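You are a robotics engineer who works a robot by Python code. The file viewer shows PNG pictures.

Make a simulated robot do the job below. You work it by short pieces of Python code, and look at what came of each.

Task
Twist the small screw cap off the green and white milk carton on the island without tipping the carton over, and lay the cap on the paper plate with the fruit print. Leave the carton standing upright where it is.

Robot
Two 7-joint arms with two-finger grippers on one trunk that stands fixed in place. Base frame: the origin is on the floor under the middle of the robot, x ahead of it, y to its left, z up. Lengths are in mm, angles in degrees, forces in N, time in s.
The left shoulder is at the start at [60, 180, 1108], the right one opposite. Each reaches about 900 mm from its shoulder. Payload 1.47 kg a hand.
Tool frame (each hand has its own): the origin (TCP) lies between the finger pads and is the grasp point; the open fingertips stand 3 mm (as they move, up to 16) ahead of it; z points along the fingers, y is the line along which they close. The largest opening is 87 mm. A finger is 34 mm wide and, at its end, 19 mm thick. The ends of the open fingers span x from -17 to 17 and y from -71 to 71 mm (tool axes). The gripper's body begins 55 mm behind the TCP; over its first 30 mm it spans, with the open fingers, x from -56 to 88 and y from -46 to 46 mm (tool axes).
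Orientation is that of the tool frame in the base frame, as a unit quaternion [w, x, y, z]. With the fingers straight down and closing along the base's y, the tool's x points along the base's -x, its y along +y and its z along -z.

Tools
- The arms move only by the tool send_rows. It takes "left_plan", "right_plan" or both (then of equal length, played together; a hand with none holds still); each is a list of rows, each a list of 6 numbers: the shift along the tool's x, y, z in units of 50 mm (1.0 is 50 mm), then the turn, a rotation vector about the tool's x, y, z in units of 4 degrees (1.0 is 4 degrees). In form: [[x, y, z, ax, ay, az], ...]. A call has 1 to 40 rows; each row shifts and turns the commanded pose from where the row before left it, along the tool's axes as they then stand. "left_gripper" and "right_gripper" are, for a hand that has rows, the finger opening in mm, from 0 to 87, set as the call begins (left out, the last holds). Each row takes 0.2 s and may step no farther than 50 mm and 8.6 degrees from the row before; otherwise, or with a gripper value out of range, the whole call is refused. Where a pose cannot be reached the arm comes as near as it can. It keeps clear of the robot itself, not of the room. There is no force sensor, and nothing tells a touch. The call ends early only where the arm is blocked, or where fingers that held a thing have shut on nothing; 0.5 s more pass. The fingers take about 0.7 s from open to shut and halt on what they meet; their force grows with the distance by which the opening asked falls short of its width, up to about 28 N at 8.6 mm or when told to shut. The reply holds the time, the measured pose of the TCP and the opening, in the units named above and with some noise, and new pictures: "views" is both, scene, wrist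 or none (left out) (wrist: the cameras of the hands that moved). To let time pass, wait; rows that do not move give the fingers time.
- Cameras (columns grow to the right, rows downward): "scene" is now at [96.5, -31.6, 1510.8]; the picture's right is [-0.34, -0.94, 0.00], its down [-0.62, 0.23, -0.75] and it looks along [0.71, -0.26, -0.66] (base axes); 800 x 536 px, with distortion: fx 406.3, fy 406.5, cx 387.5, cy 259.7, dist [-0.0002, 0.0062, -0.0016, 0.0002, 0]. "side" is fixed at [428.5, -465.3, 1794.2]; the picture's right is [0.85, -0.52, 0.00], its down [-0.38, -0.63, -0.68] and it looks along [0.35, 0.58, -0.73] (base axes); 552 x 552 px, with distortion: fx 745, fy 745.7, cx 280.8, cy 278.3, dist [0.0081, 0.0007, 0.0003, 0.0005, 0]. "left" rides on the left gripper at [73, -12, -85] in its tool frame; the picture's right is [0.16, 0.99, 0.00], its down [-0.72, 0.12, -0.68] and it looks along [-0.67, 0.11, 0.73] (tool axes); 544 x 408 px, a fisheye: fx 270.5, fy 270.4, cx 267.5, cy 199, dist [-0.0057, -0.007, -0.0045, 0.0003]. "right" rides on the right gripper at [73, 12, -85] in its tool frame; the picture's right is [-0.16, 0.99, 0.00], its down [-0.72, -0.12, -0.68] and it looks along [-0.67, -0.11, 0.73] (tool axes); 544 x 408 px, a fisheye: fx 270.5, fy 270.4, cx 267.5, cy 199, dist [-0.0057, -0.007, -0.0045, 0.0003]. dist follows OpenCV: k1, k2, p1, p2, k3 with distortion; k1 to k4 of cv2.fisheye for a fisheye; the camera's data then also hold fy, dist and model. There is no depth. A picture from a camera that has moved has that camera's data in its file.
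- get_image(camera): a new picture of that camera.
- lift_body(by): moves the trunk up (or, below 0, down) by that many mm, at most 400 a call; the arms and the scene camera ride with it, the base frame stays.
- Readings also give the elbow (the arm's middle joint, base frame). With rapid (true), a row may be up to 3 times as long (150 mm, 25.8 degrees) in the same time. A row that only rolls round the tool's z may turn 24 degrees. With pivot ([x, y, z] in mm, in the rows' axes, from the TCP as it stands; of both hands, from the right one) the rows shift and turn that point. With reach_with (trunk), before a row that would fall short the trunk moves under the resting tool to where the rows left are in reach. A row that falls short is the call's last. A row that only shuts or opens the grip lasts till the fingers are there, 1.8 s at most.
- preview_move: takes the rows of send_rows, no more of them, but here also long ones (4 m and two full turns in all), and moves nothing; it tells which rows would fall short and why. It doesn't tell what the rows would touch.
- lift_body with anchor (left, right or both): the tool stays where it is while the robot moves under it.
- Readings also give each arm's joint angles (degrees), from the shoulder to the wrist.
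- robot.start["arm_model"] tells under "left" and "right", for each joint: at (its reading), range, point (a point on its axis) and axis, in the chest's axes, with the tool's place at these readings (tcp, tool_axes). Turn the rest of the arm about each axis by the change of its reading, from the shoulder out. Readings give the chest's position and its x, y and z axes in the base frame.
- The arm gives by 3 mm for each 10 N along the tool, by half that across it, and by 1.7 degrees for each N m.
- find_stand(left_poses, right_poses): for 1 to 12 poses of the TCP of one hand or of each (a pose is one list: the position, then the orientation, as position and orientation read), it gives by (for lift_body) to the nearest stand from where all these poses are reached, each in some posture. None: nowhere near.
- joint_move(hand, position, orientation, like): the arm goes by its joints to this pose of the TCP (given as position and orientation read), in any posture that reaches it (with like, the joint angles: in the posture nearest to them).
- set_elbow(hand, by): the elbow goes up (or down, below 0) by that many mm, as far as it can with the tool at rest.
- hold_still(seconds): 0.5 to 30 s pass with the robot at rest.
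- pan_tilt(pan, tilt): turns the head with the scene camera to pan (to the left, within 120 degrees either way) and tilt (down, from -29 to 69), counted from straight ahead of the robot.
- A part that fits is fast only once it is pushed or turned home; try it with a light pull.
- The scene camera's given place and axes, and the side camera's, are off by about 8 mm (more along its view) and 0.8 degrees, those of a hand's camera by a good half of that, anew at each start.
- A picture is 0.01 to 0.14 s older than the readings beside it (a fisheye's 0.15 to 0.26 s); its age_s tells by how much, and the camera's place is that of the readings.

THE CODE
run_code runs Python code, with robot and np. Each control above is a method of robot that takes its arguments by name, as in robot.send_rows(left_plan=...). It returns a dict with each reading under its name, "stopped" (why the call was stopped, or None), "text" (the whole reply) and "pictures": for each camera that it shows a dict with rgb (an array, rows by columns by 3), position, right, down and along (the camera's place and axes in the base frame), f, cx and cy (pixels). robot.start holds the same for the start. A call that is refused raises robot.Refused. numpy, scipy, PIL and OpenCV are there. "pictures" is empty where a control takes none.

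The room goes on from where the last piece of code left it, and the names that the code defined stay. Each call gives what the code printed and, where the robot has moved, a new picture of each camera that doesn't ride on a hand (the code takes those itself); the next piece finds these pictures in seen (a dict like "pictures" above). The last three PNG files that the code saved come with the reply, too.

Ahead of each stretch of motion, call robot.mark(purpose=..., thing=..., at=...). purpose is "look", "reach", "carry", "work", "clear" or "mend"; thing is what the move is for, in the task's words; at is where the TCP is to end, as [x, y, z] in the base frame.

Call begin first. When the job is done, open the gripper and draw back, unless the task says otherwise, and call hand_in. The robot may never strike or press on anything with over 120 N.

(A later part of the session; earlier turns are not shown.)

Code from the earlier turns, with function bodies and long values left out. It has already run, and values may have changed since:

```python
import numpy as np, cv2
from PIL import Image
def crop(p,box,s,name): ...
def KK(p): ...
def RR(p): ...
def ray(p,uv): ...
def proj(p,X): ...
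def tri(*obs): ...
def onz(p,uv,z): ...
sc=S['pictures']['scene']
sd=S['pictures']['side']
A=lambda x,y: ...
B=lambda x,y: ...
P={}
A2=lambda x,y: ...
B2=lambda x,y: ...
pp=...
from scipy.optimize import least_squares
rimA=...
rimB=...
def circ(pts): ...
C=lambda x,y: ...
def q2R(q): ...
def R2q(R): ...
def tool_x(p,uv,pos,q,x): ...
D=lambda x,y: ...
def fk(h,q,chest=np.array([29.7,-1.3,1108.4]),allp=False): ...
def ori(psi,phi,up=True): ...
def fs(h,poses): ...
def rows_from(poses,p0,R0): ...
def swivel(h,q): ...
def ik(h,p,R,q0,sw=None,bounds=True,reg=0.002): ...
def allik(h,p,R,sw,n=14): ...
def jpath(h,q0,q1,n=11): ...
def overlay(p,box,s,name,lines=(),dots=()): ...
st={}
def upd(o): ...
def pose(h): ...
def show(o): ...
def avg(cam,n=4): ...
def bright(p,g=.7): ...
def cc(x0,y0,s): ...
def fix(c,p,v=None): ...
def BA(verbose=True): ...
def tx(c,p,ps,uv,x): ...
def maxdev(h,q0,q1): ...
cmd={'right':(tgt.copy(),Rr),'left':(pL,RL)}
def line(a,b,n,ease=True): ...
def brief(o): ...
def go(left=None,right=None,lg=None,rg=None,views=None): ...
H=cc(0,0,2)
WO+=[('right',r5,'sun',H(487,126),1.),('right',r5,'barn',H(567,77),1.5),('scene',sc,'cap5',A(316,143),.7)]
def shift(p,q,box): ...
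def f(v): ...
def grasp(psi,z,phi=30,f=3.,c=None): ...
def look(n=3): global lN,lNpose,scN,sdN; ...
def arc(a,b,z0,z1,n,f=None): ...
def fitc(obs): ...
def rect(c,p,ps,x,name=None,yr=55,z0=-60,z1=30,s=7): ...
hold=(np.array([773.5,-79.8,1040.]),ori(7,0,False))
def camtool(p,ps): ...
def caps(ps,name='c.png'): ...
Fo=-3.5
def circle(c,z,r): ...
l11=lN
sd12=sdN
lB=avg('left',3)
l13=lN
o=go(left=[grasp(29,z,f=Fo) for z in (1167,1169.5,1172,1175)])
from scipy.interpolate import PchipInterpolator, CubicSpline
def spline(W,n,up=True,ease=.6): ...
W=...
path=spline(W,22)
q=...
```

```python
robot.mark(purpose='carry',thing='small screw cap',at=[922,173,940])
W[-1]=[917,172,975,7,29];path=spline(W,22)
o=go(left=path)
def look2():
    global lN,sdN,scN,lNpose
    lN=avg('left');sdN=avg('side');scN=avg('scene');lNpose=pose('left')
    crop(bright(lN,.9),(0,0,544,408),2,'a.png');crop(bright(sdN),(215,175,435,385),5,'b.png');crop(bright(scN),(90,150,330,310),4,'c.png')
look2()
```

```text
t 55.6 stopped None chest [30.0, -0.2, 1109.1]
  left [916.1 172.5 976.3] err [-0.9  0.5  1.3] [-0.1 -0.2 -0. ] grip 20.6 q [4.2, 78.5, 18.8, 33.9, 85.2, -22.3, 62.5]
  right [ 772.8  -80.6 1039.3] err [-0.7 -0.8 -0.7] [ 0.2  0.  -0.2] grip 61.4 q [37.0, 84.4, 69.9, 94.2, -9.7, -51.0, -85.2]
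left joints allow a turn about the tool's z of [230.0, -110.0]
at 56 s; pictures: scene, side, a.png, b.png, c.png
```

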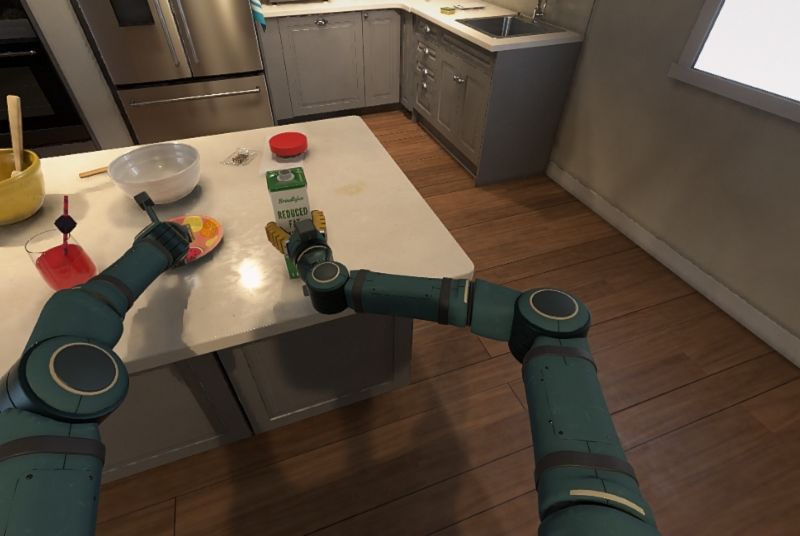

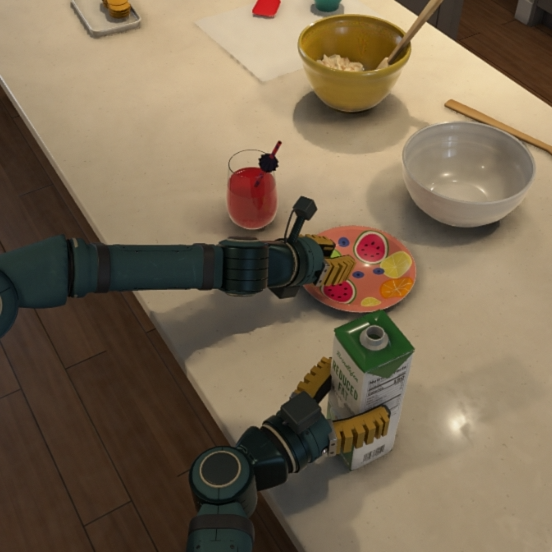

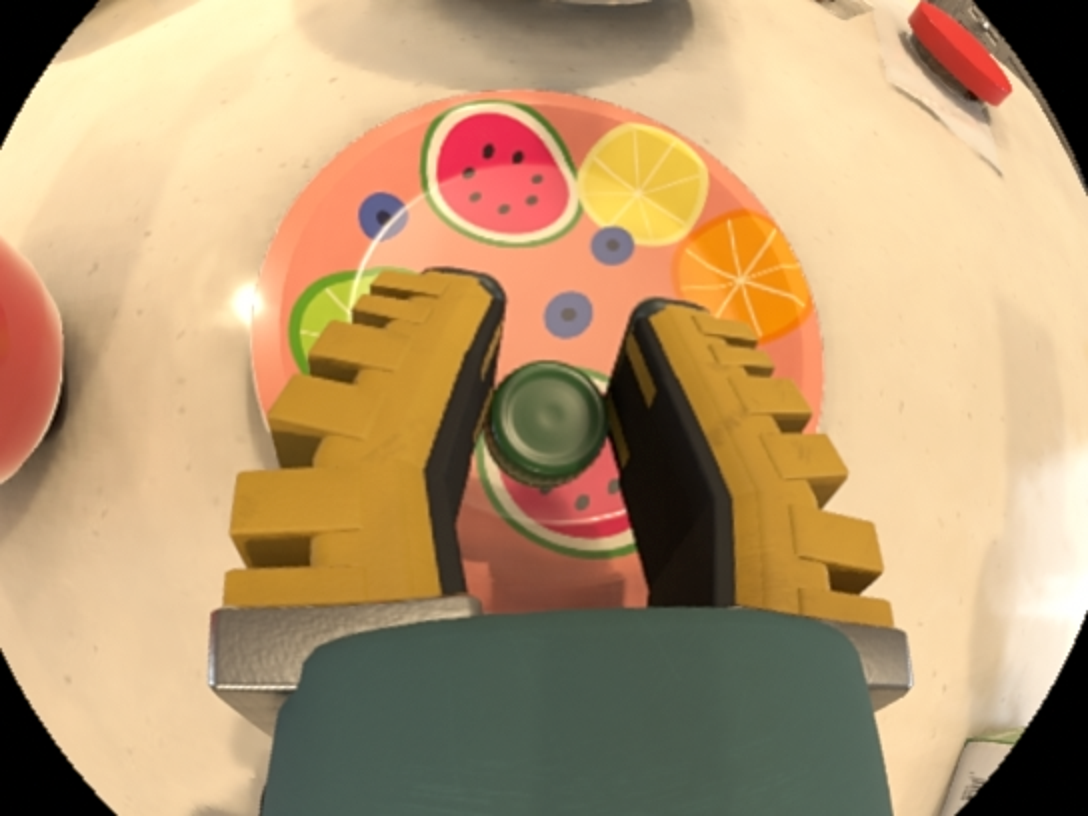

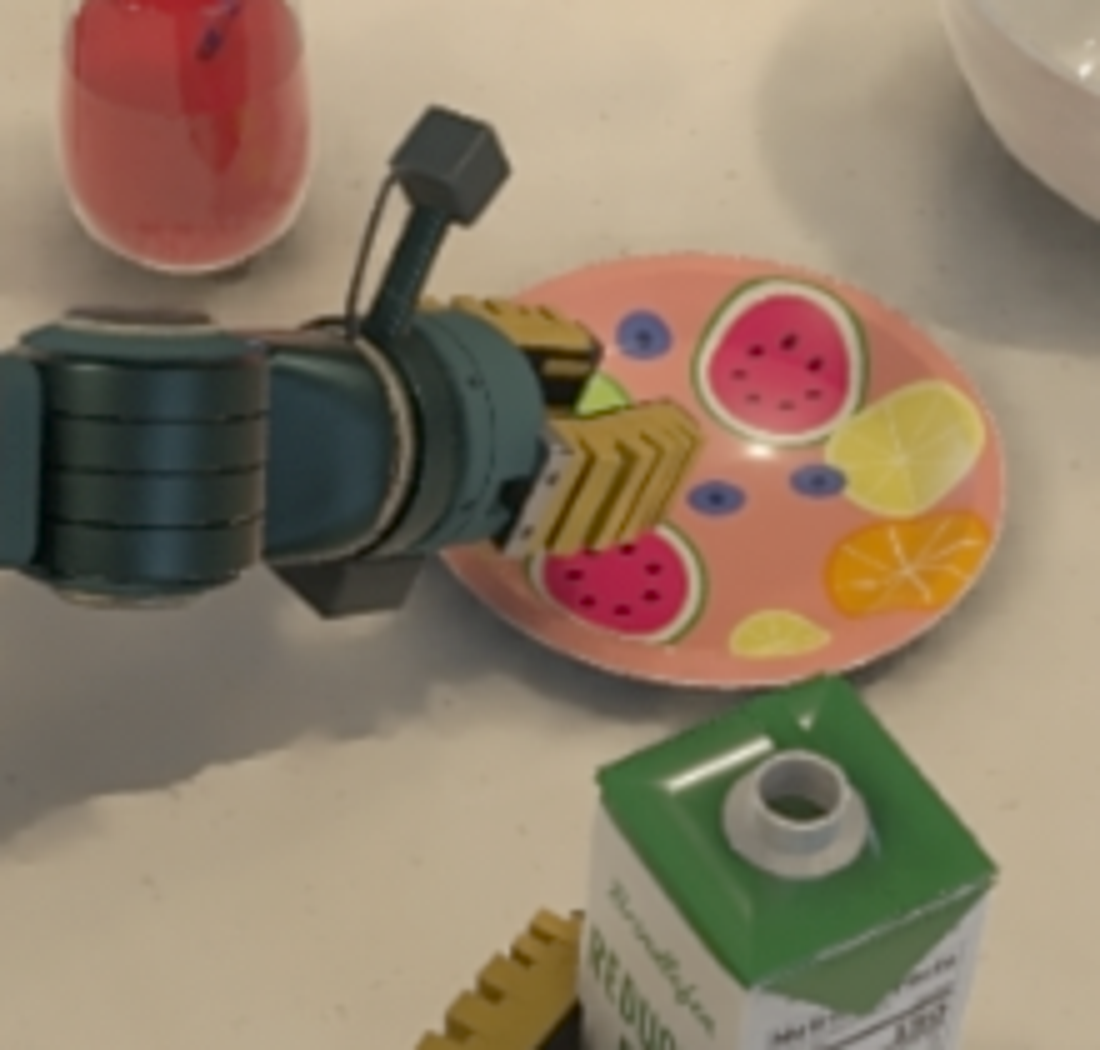

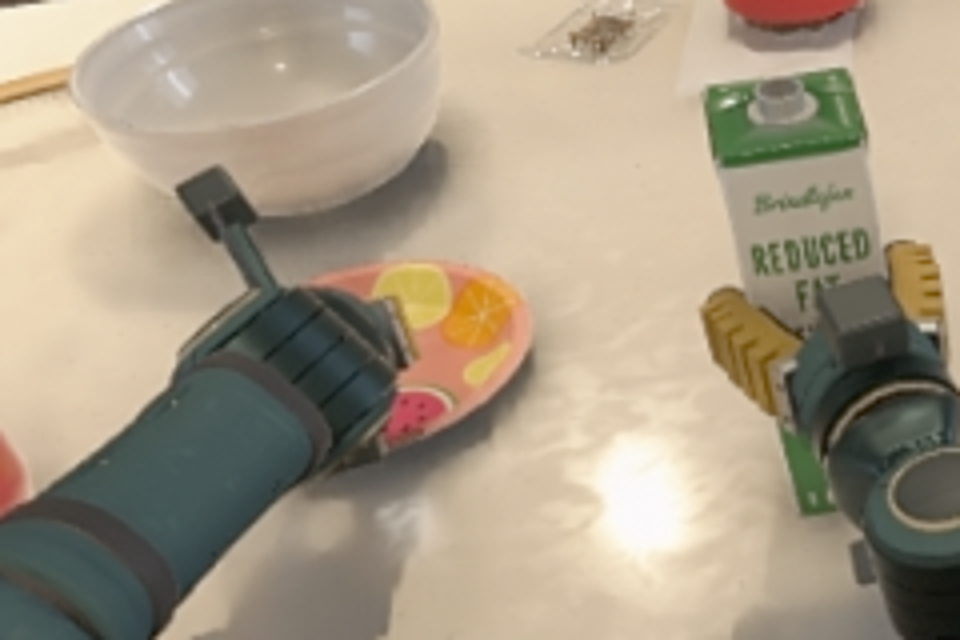

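```python
l14=lN;l14pose=lNpose;print(camtool(lN,lNpose))
new={'bb_mid':H(568,314),'bb_r':H(612,244),'bb_far':H(383,218),'orange':H(740,281),'lemon':H(637,193)}
for k,u in new.items():
    print(k,P[k],proj(fix('left',l14),P[k])[0]-u,tri((fix('left',l14),u),(fix('side',sd),pp[k][1])))
    WO.append(('left',l14,k,u,.8))
BA(False)
for k in new: print(k,P[k])
for u in [(580,521),(545,521),(615,516),(470,513),(356,280),(400,210)]: 
    X=onz(fix('left',l14),H(*u),P['bb_mid'][2]+.5);print('flat edge',X,np.linalg.norm(X[:2]-[969,170]))
for x in (922,925,927,929):
    print(x,robot.preview_move(left_plan=rows_from(line(cmd['left'],(np.array([x,172,940.]),ori(4,29)),7),*cmd['left']))['text'])
```

```text
[ 73.7 -11.8 -83.3]
bb_mid [968.8 164.1 919.1] [ 6.8 -2.6] (array([970.1, 167.4, 914.5]), [1.7, 1.7])
bb_r [1001.8  153.1  918.5] [ 6.2 -2.7] (array([1003.5,  156.4,  913.6]), [1.5, 1.5])
bb_far [990.7 235.6 921.2] [ 3.6 -5.7] (array([991.7, 238.9, 915.9]), [2.2, 2.2])
orange [1000.2  105.5  922. ] [ 3.7 -3.7] (array([1000.2,  106.8,  919. ]), [1.7, 1.7])
lemon [1030.3  146.3  918.9] [ 5.9 -3.3] (array([1032.8,  149.3,  912.4]), [1.3, 1.3])
rms 1.1791245568607622
big scene topFR 3.6
big left bb_far 2.5
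big side topFL3 2.7
big left ('base', 1, -1) 2.9
bb_mid [969.  166.8 914.5]
bb_r [1002.4  155.7  914. ]
bb_far [989.7 238.  917.6]
orange [998.8 106.4 920. ]
lemon [1030.8  149.   914.4]
flat edge [902.  151.5 915. ] 69.48815455063709
flat edge [899.9 161.8 915. ] 69.56111474496025
flat edge [905.6 141.  915. ] 69.7007590082694
flat edge [897.5 183.9 915. ] 72.8588706355859
flat edge [962.9 239.4 915. ] 69.64319460248436
flat edge [994.8 233.9 915. ] 68.90927778138817
922 every row is in reach
925 every row is in reach
927 every row is in reach
929 every row is in reach
at 56 s; pictures: scene, side
```

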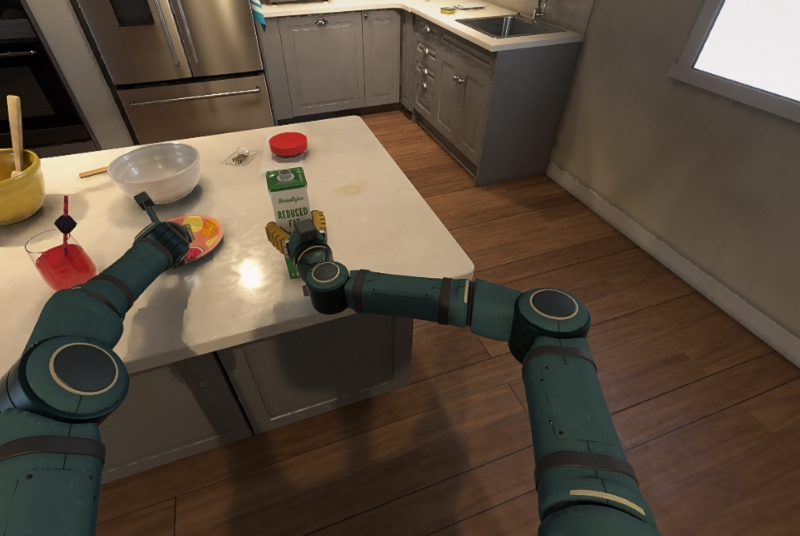

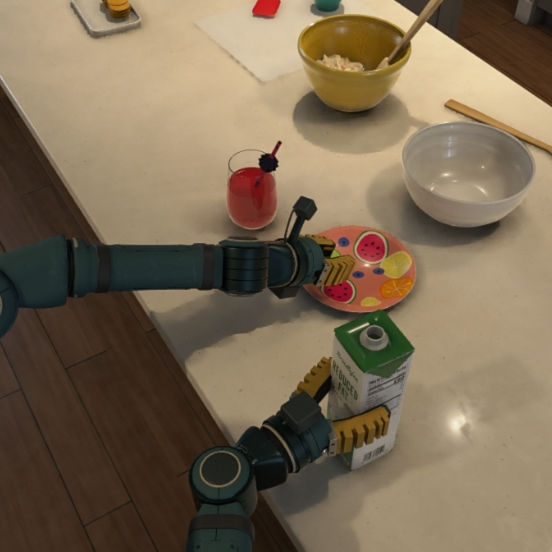

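```python
put=(np.array([925,172,937.]),ori(4,29.5))
robot.mark(purpose='carry',thing='small screw cap',at=put[0].tolist())
pth=line(cmd['left'],(put[0]+[-.5,0,4],put[1]),5)+[(put[0]+[0,0,dz],put[1]) for dz in (2,0)]
o=go(left=pth)
look2();print(camtool(lN,lNpose))
for k in new: print(k,proj(fix('left',lN),P[k])[0]*2+.5)
```

```text
t 57.2 stopped None chest [29.9, -0.1, 1109.1]
  left [925.5 171.9 938.3] err [ 0.5 -0.1  1.3] [-0.  -0.1  0.4] grip 20.6 q [5.0, 87.9, 27.3, 20.1, 94.4, -20.6, 41.8]
  right [ 771.8  -80.7 1040. ] err [-1.7 -0.9  0. ] [ 0.   0.  -0.2] grip 61.4 q [37.0, 84.4, 69.9, 94.2, -9.7, -51.0, -85.2]
left joints allow a turn about the tool's z of [210.0, -130.0]
[ 72.1 -11.7 -85.1]
bb_mid [584.6 267.8]
bb_r [631.2 186.4]
bb_far [350.4 159.7]
orange [784.1 228. ]
lemon [654.9 130.5]
at 57 s; pictures: scene, side, a.png, b.png, c.png
```

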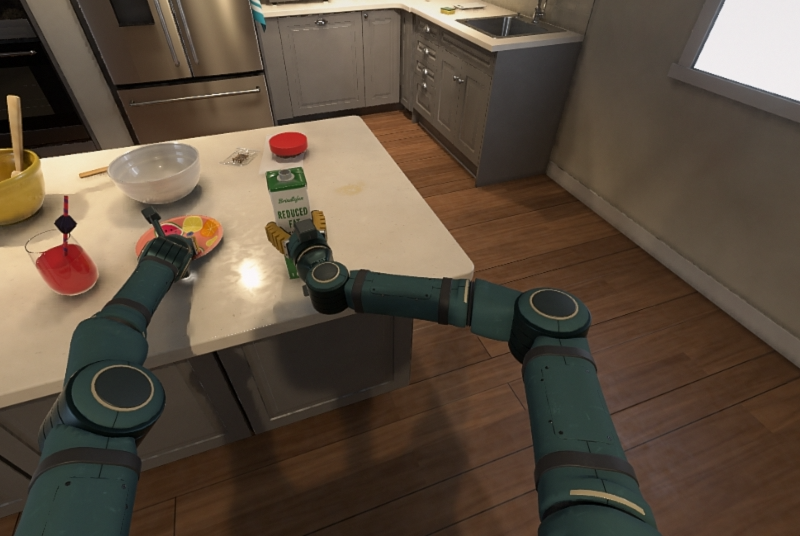

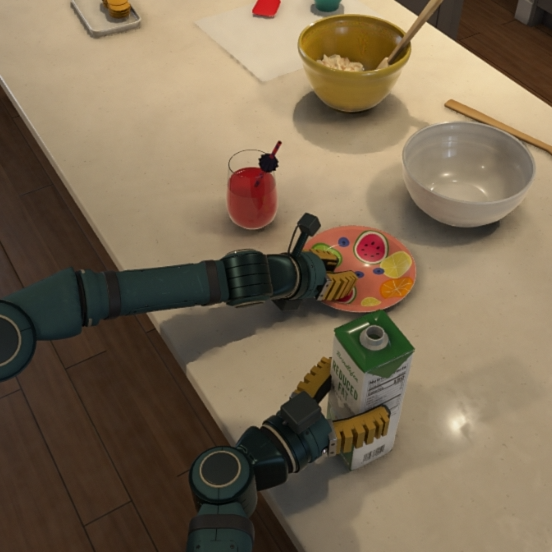

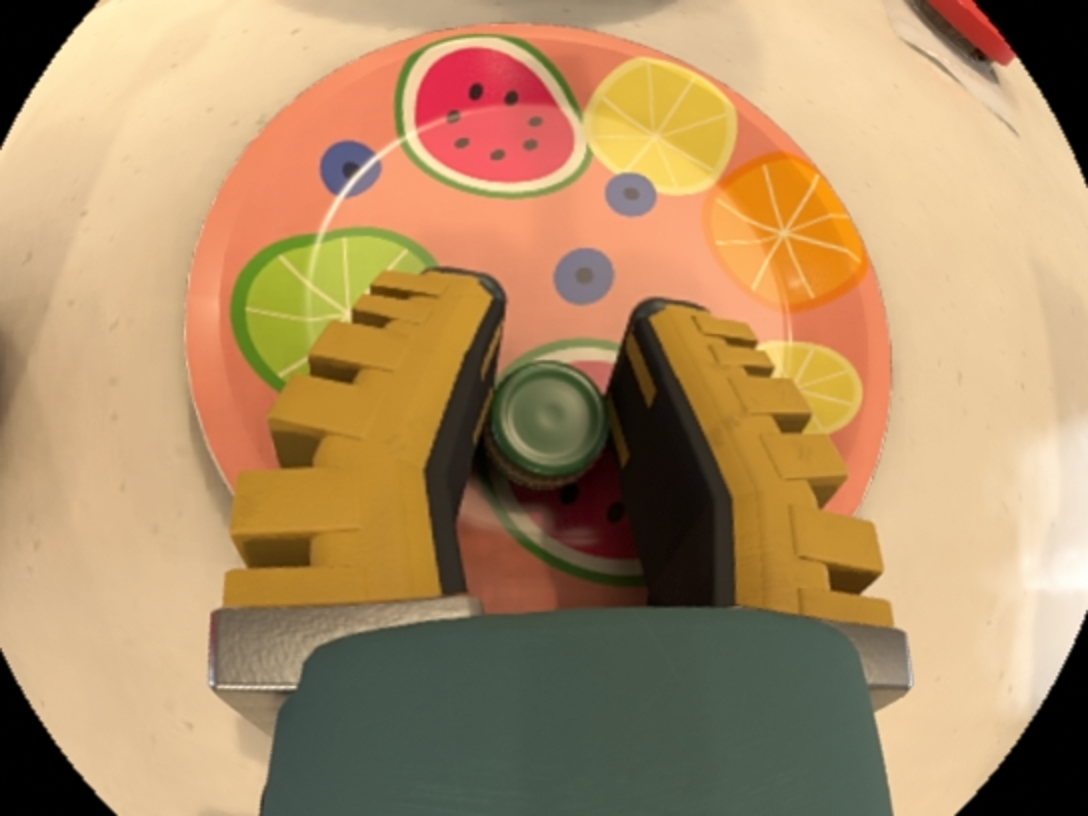

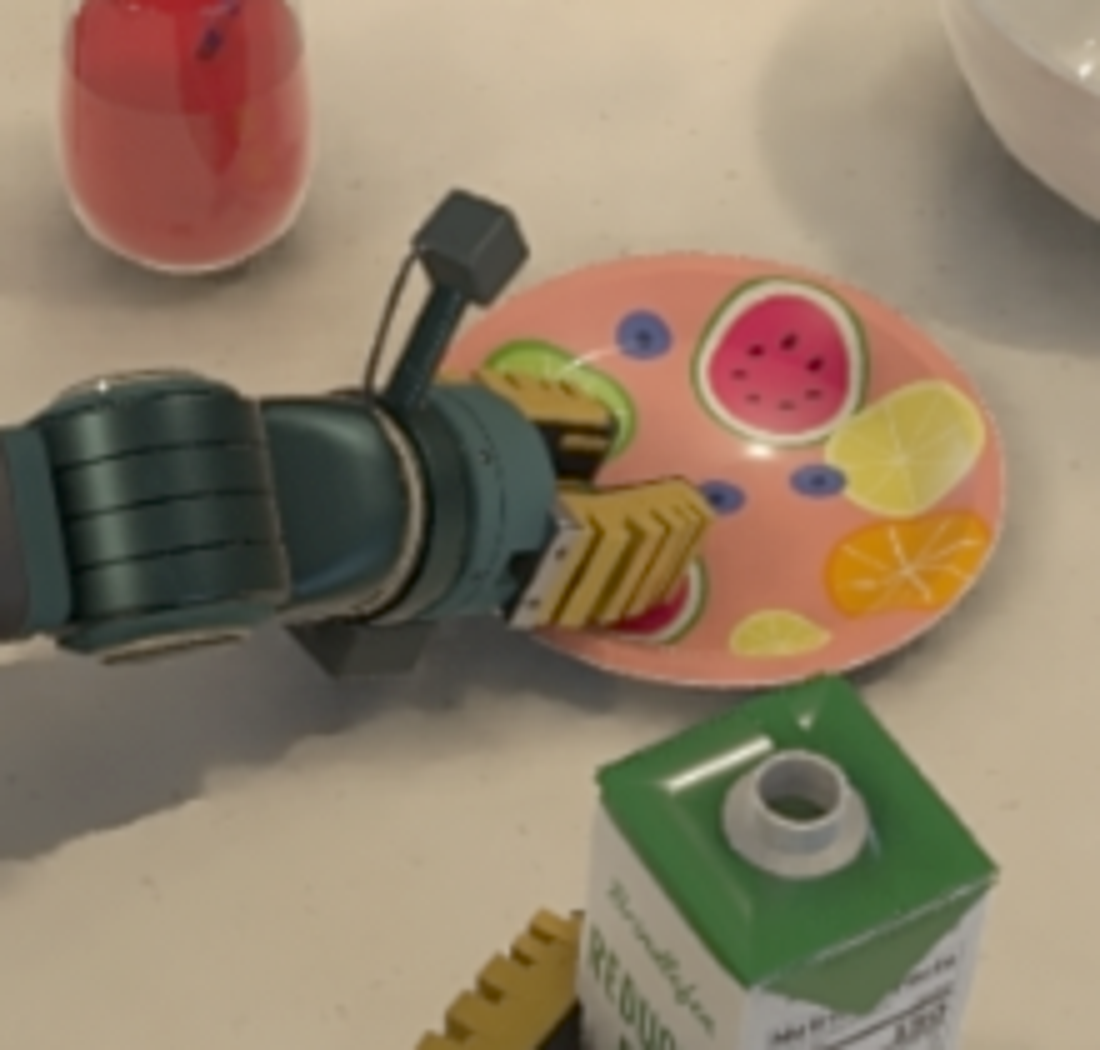

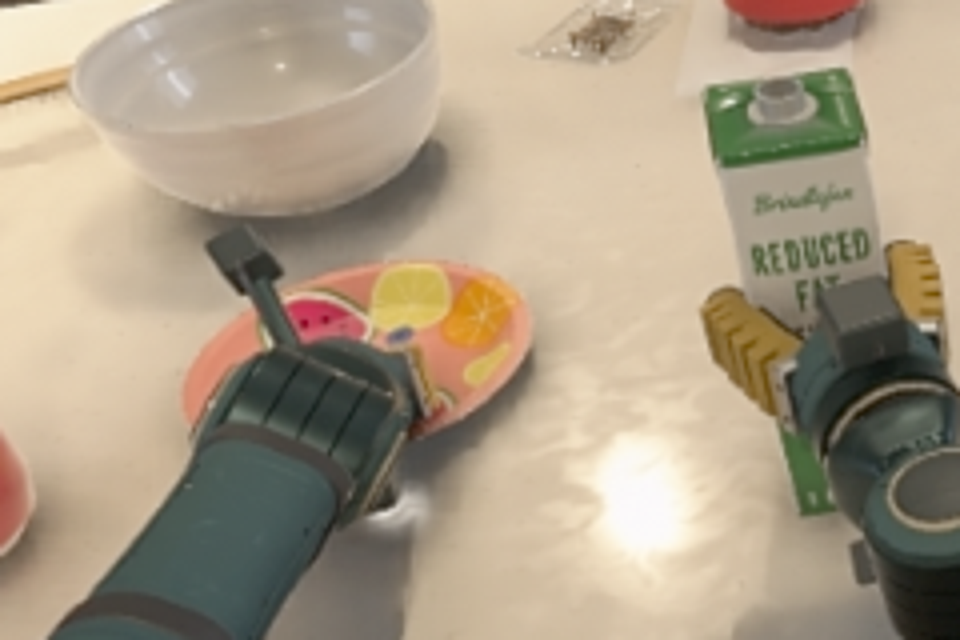

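```python
fsd=fix('side',sd)
fl={'bb_mid':(B2(512,417),H(584,275)),'bb_r':(B2(655,393),H(631,193)),'lemon':(B2(772,368),H(655,136)),'lime':(B2(289,304),H(347,316)),'s1':(B2(565,277),H(462,143)),'s2':(B2(611,288),H(498,155)),'s3':(B2(648,272),H(530,145))}
Xw=np.array([onz(fsd,a,914.5) for a,b in fl.values()]+[P['orange'],P['bb_far']]);U=np.array([b for a,b in fl.values()]+[H(784,234),H(351,171)])
base=fix('left',lN)
s=least_squares(lambda v:np.r_[(proj(fix('left',base,v),Xw)-U).ravel(),v[3:]/.6],np.zeros(6))
cam=fix('left',base,s.x);print(s.x,np.abs(s.fun).max(),cam['position'],base['position'],cam['position']-base['position'])
rim=[H(*u) for u in [(552,360),(590,374),(609,415),(493,415),(512,375)]];bot=[H(*u) for u in [(485,440),(505,474),(545,490),(585,474),(604,445)]]
for z in (915,917,919,921): print(z,circ([onz(cam,u,z+10) for u in rim]),circ([onz(cam,u,z) for u in bot]))
```

```text
[ 0.9  0.5  1.3 -1.5  0.1 -1.6] 13.090494251912986 [ 890.2  184.1 1034.1] [ 890.   185.2 1035.4] [ 0.1 -1.1 -1.3]
915 (array([926.9, 170.7,  12.6]), np.float64(0.28022710565365827)) (array([926.5, 170.8,  14.2]), np.float64(0.2594552713043292))
917 (array([926.2, 170.9,  12.4]), np.float64(0.2750894916631399)) (array([925.9, 171. ,  14. ]), np.float64(0.2550979163193734))
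919 (array([925.5, 171.1,  12.2]), np.float64(0.2699518776270562)) (array([925.2, 171.3,  13.8]), np.float64(0.2507405614898257))
921 (array([924.8, 171.4,  11.9]), np.float64(0.26481426365159955)) (array([924.6, 171.5,  13.5]), np.float64(0.24638320661004798))
at 57 s; pictures: none, as the robot has not moved
```

```python
fl.update({'s1':(B2(544,243),H(462,143)),'s2':(B2(565,277),H(498,155)),'s3':(B2(611,288),H(530,145)),'s4':(B2(648,272),H(535,122))})
Xw=np.array([onz(fsd,a,914.5) for a,b in fl.values()]+[onz(fsd,pp['orange'][1],918.5),onz(fsd,pp['bb_far'][1],917.3)]);U=np.array([b for a,b in fl.values()]+[H(784,234),H(351,171)])
s=least_squares(lambda v:np.r_[(proj(fix('left',base,v),Xw)-U).ravel(),v[3:]/.6],np.zeros(6))
cam=fix('left',base,s.x);print(s.x,np.abs(s.fun).max(),cam['position'],cam['position']-base['position'])
for z in (913,915,917,919,921): print(z,circ([onz(cam,u,z+10) for u in rim]),circ([onz(cam,u,z) for u in bot]))
print('camera above TCP',base['position'][2]-lNpose[0][2],'camera above cap bottom at the last grip',fix('left',lB)['position'][2]-1141.1)
```

```text
[ 0.4 -3.1  0.2 -0.   0.5 -0.6] 1.7066803233677206 [ 893.   185.4 1036.1] [3.  0.2 0.7]
913 (array([927.6, 171.7,  13. ]), np.float64(0.27277708099829745)) (array([927.1, 171.8,  14.6]), np.float64(0.2453017395950674))
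915 (array([927. , 171.9,  12.8]), np.float64(0.267952677877652)) (array([926.5, 172. ,  14.4]), np.float64(0.2413157576948759))
917 (array([926.4, 172.2,  12.5]), np.float64(0.2631282747356245)) (array([926. , 172.3,  14.1]), np.float64(0.23732977570974434))
919 (array([925.8, 172.4,  12.3]), np.float64(0.25830387163331636)) (array([925.4, 172.5,  13.9]), np.float64(0.23334379379251935))
921 (array([925.2, 172.6,  12.1]), np.float64(0.25347946852218506)) (array([924.9, 172.7,  13.7]), np.float64(0.22935781185807613))
camera above TCP 97.05676566135935 camera above cap bottom at the last grip 116.7316452790019
at 57 s; pictures: none, as the robot has not moved
```

```python
put=(np.array([924.7,172,933.3]),ori(4,29.7))
robot.mark(purpose='carry',thing='small screw cap',at=put[0].tolist())
o=go(left=line(cmd['left'],put,2))
robot.mark(purpose='clear',thing='small screw cap',at=put[0].tolist())
o=go(left=[put],lg=44)
look2()
```

```text
t 57.9 stopped None chest [29.7, -0.2, 1109.1]
  left [925.6 171.9 938.1] err [ 0.9 -0.1  4.8] [ 0.1 -0.3  0.2] grip 20.6 q [5.1, 88.5, 28.9, 18.8, 95.8, -20.8, 38.4]
  right [ 771.7  -80.8 1040. ] err [-1.8 -1.   0. ] [ 0.2  0.  -0.3] grip 61.4 q [37.0, 84.4, 69.9, 94.1, -9.8, -51.0, -85.2]
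left joints allow a turn about the tool's z of [210.0, -130.0]
t 58.9 stopped None chest [29.7, -0.2, 1109.1]
  left [925.4 171.1 937.7] err [ 0.7 -0.9  4.4] [ 0.1 -0.4  0. ] grip 45.1 q [5.1, 88.5, 28.5, 19.1, 95.4, -20.5, 39.1]
  right [ 771.7  -80.8 1040. ] err [-1.8 -1.   0. ] [ 0.1  0.  -0.1] grip 61.4 q [37.0, 84.4, 69.9, 94.1, -9.8, -51.0, -85.2]
left joints allow a turn about the tool's z of [210.0, -130.0]
at 59 s; pictures: scene, side, a.png, b.png, c.png
```

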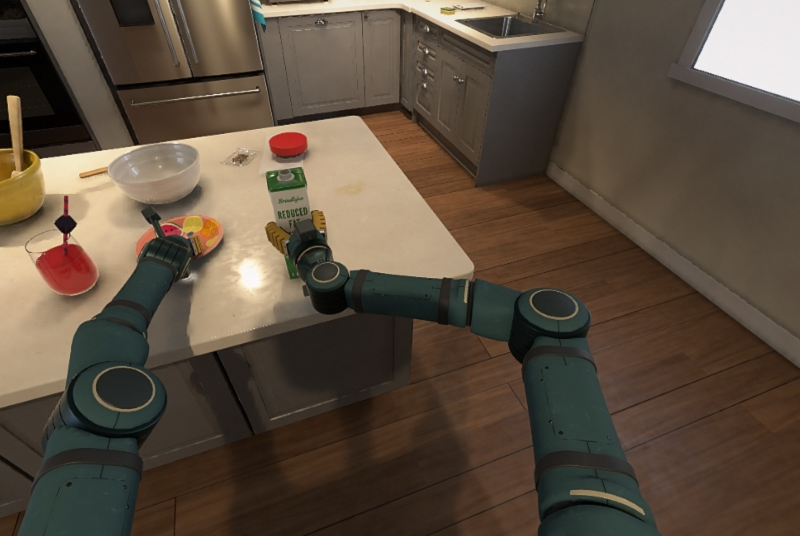

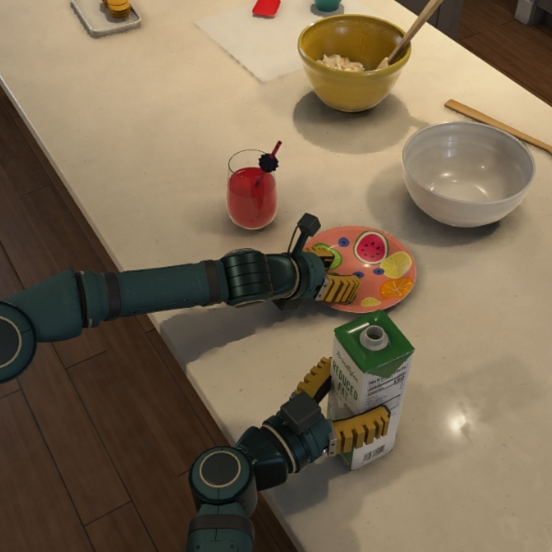

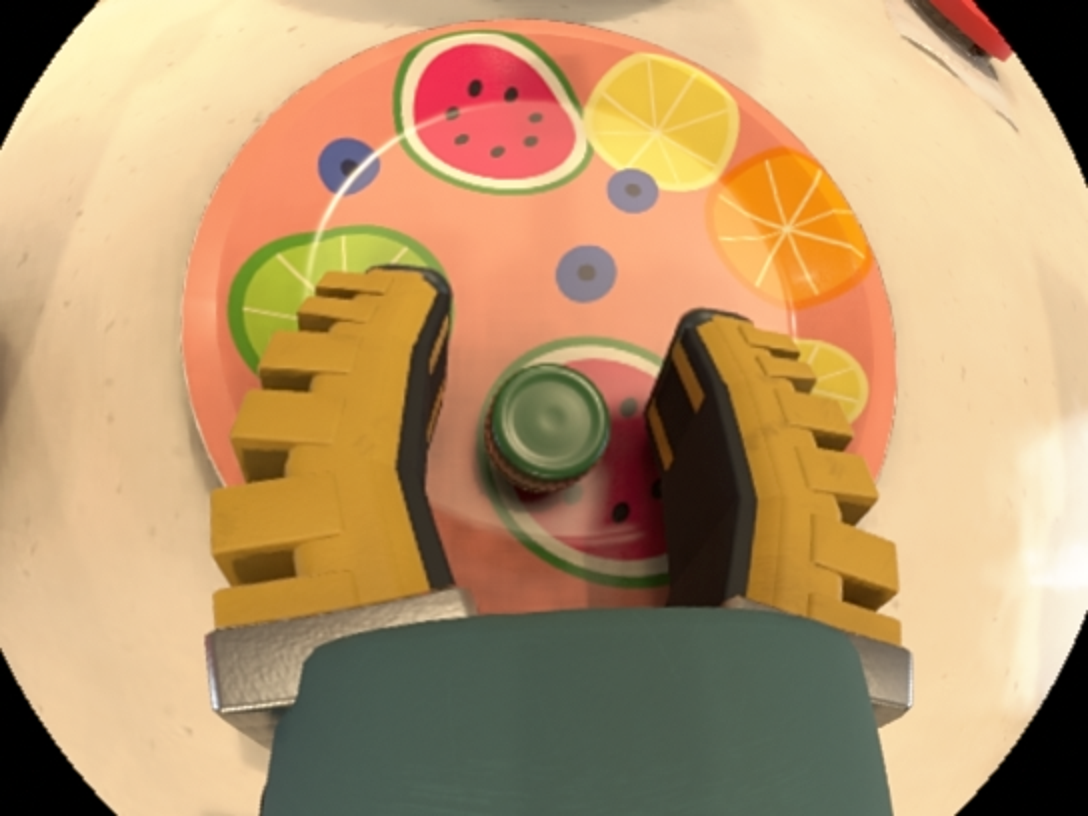

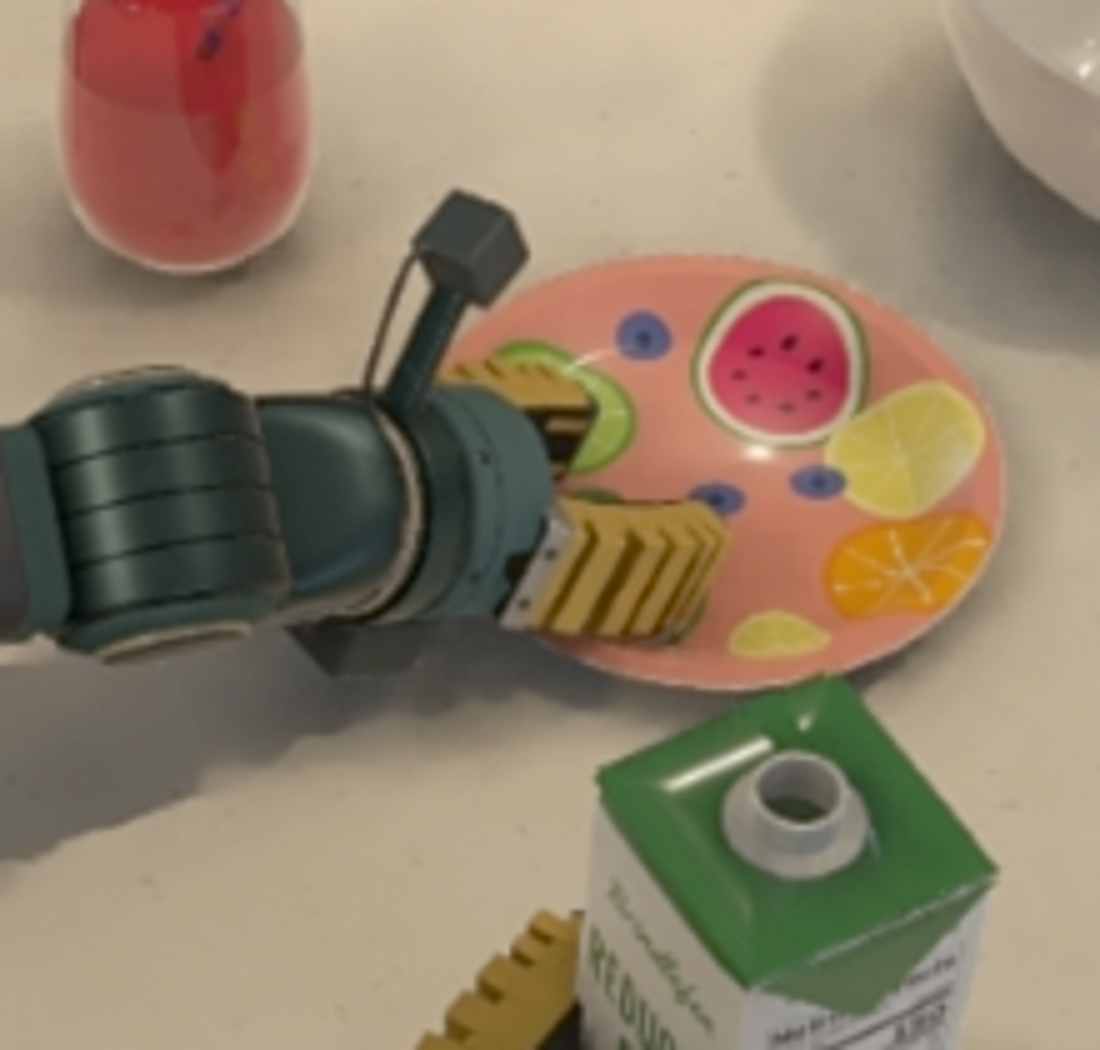

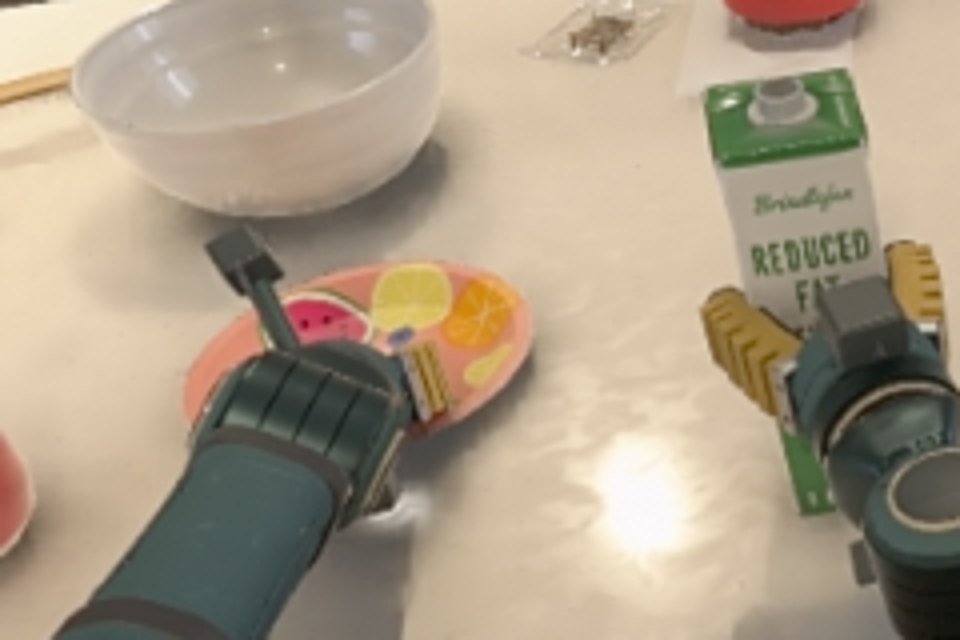

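```python
Lend=(np.array([790,180,1090.]),ori(8,29))
Rend=(hold[0]-hold[1][:,2]*115+[0,-15,15],hold[1])
up=(put[0]+[-4,0,42],put[1])
p1=line(cmd['left'],up,5);p2=line(up,Lend,10);q2=line(hold,Rend,10)
print(robot.preview_move(left_plan=rows_from(p1+p2,*cmd['left']),right_plan=rows_from([hold]*5+q2,*cmd['right']))['text'])
robot.mark(purpose='clear',thing='small screw cap',at=Lend[0].tolist())
o=go(left=p1,right=[hold]*5,rg=87)
if o['stopped'] is None and o['right_grip_width']>80:
    robot.mark(purpose='clear',thing='green and white milk carton',at=Rend[0].tolist())
    o=go(left=p2,right=q2,lg=87)
look2()
Image.fromarray(np.hstack([np.array(overlay(bright(p),(280,210,440,485),4,None)) for p in (sd,sdN)])).save('b.png')
print('carton',shift(sd,sdN,(365,378,412,420)),shift(sd,sdN,(345,440,398,475)),'plate',shift(sd,sdN,(355,228,420,300)),'glass',shift(sd,sdN,(225,138,285,180)))
```

```text
every row is in reach
t 60.4 stopped None chest [30.1, -0.1, 1109.1]
  left [921.1 171.3 976. ] err [ 0.4 -0.7  0.7] [ 0.1 -0.3  0. ] grip 45.1 q [5.6, 80.1, 24.4, 30.6, 90.9, -21.7, 49.6]
  right [ 772.1  -80.1 1039.2] err [-1.4 -0.3 -0.8] [ 0.2  0.  -0.1] grip 87.3 q [37.0, 84.4, 69.9, 94.0, -9.8, -50.9, -85.1]
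left joints allow a turn about the tool's z of [220.0, -120.0]
right joints allow a turn about the tool's z of [300.0, -260.0]
t 62.8 stopped None chest [30.6, 0.0, 1108.7]
  left [ 790.7  181.3 1089.6] err [ 0.7  1.3 -0.4] [ 0.3  0.  -0.1] grip 87.1 q [4.9, 44.1, 15.0, 84.6, 61.2, -30.0, 100.2]
  right [ 659.3 -108.7 1054.7] err [-0.1  0.1 -0.3] [ 0.2  0.  -0.1] grip 87.3 q [49.6, 79.0, 71.0, 120.2, -8.4, -63.5, -86.4]
left joints allow a turn about the tool's z of [360.0, -150.0]
right joints allow a turn about the tool's z of [300.0, -260.0]
carton (-0.375, 0.125, 0.88) (-1.125, 0.5, 0.96) plate (0.0, 0.25, 0.95) glass (0.125, 0.0, 0.95)
at 63 s; pictures: scene, side, a.png, c.png, b.png
```

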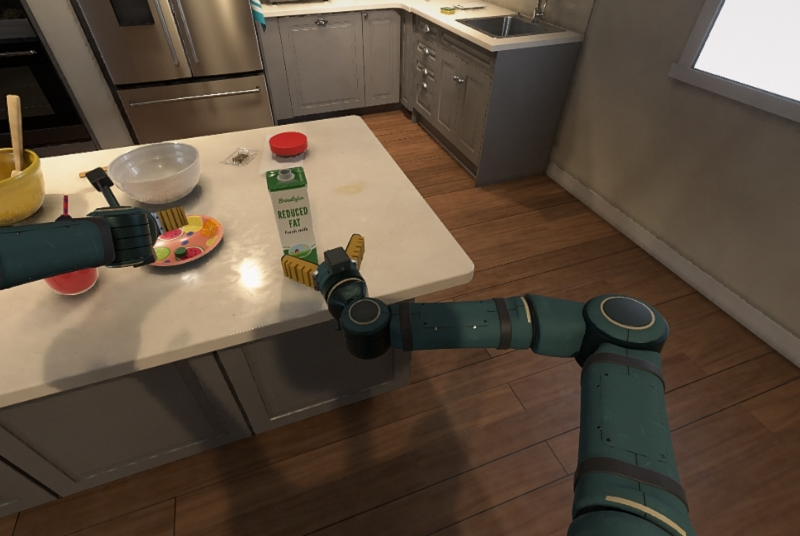

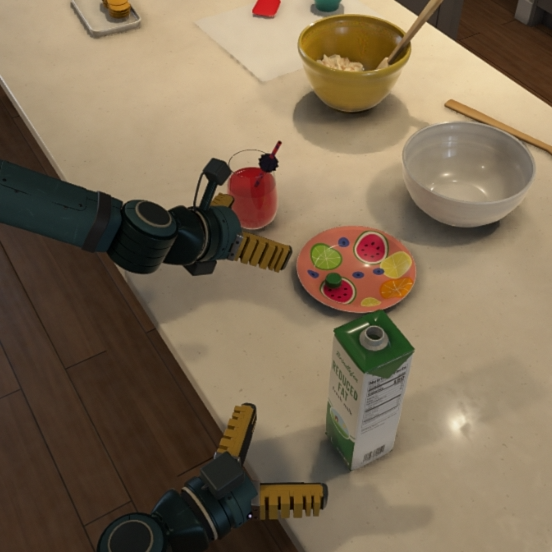

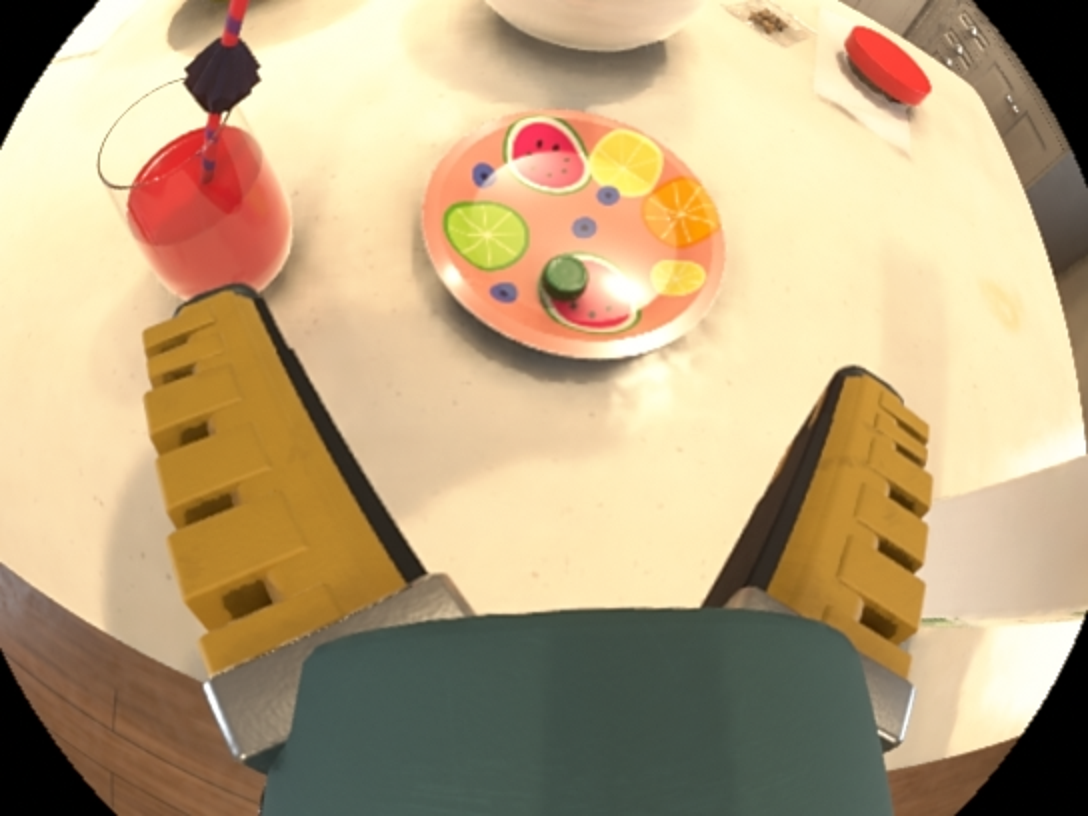

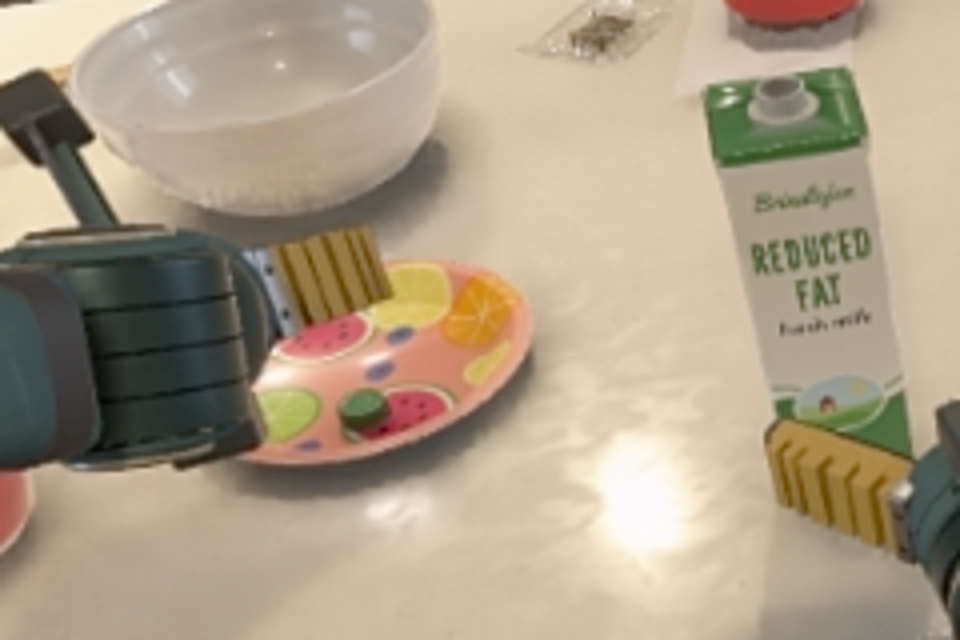

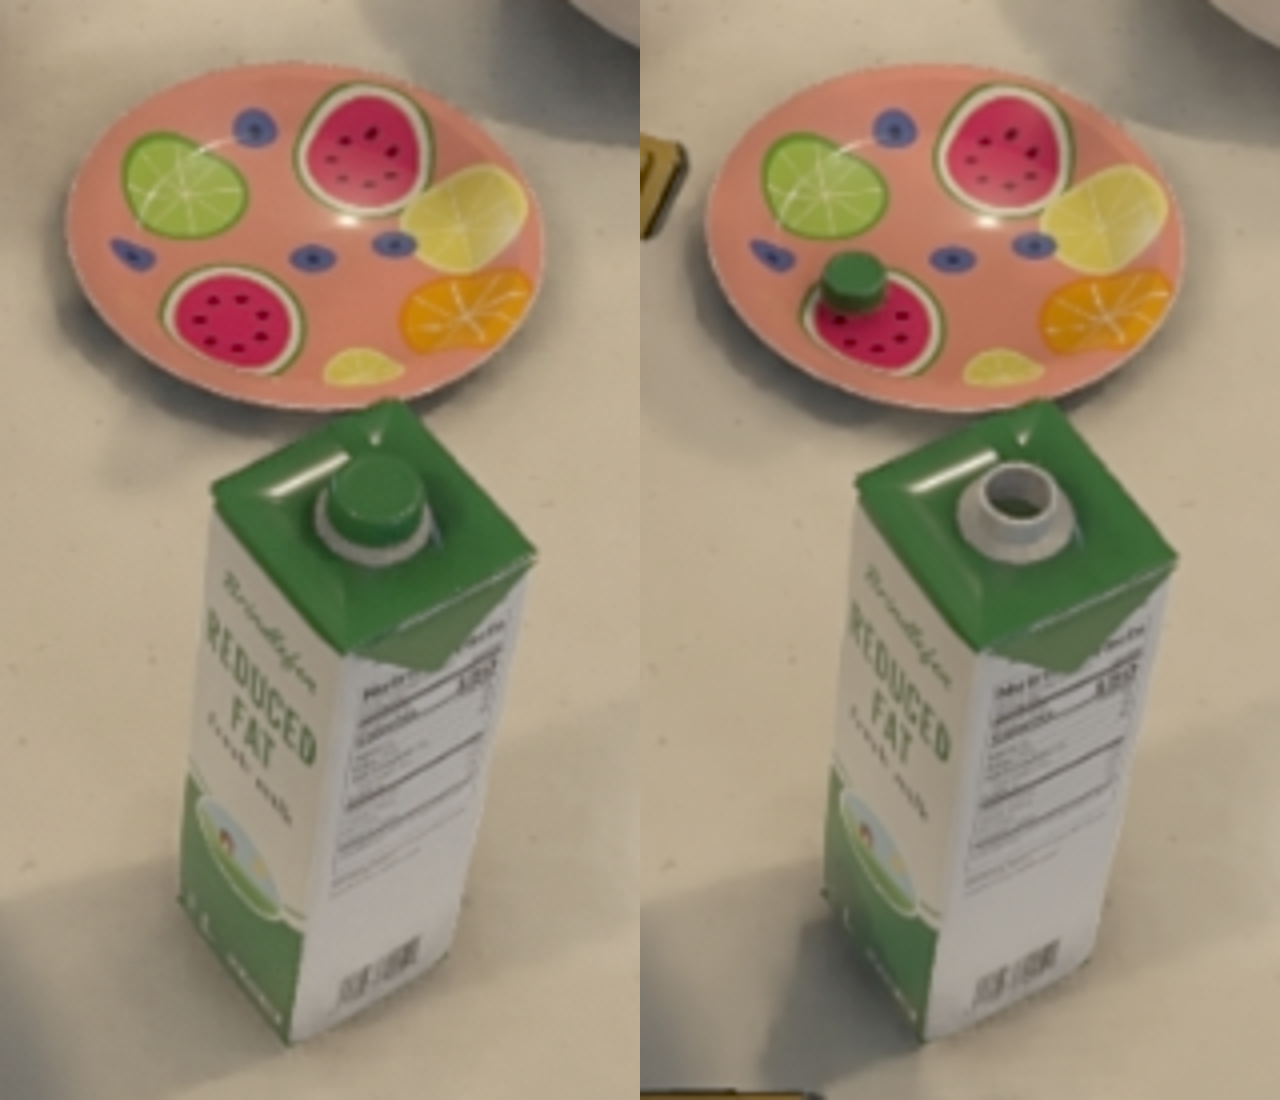

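Request:
hand_in()

```text
Handed in.
```

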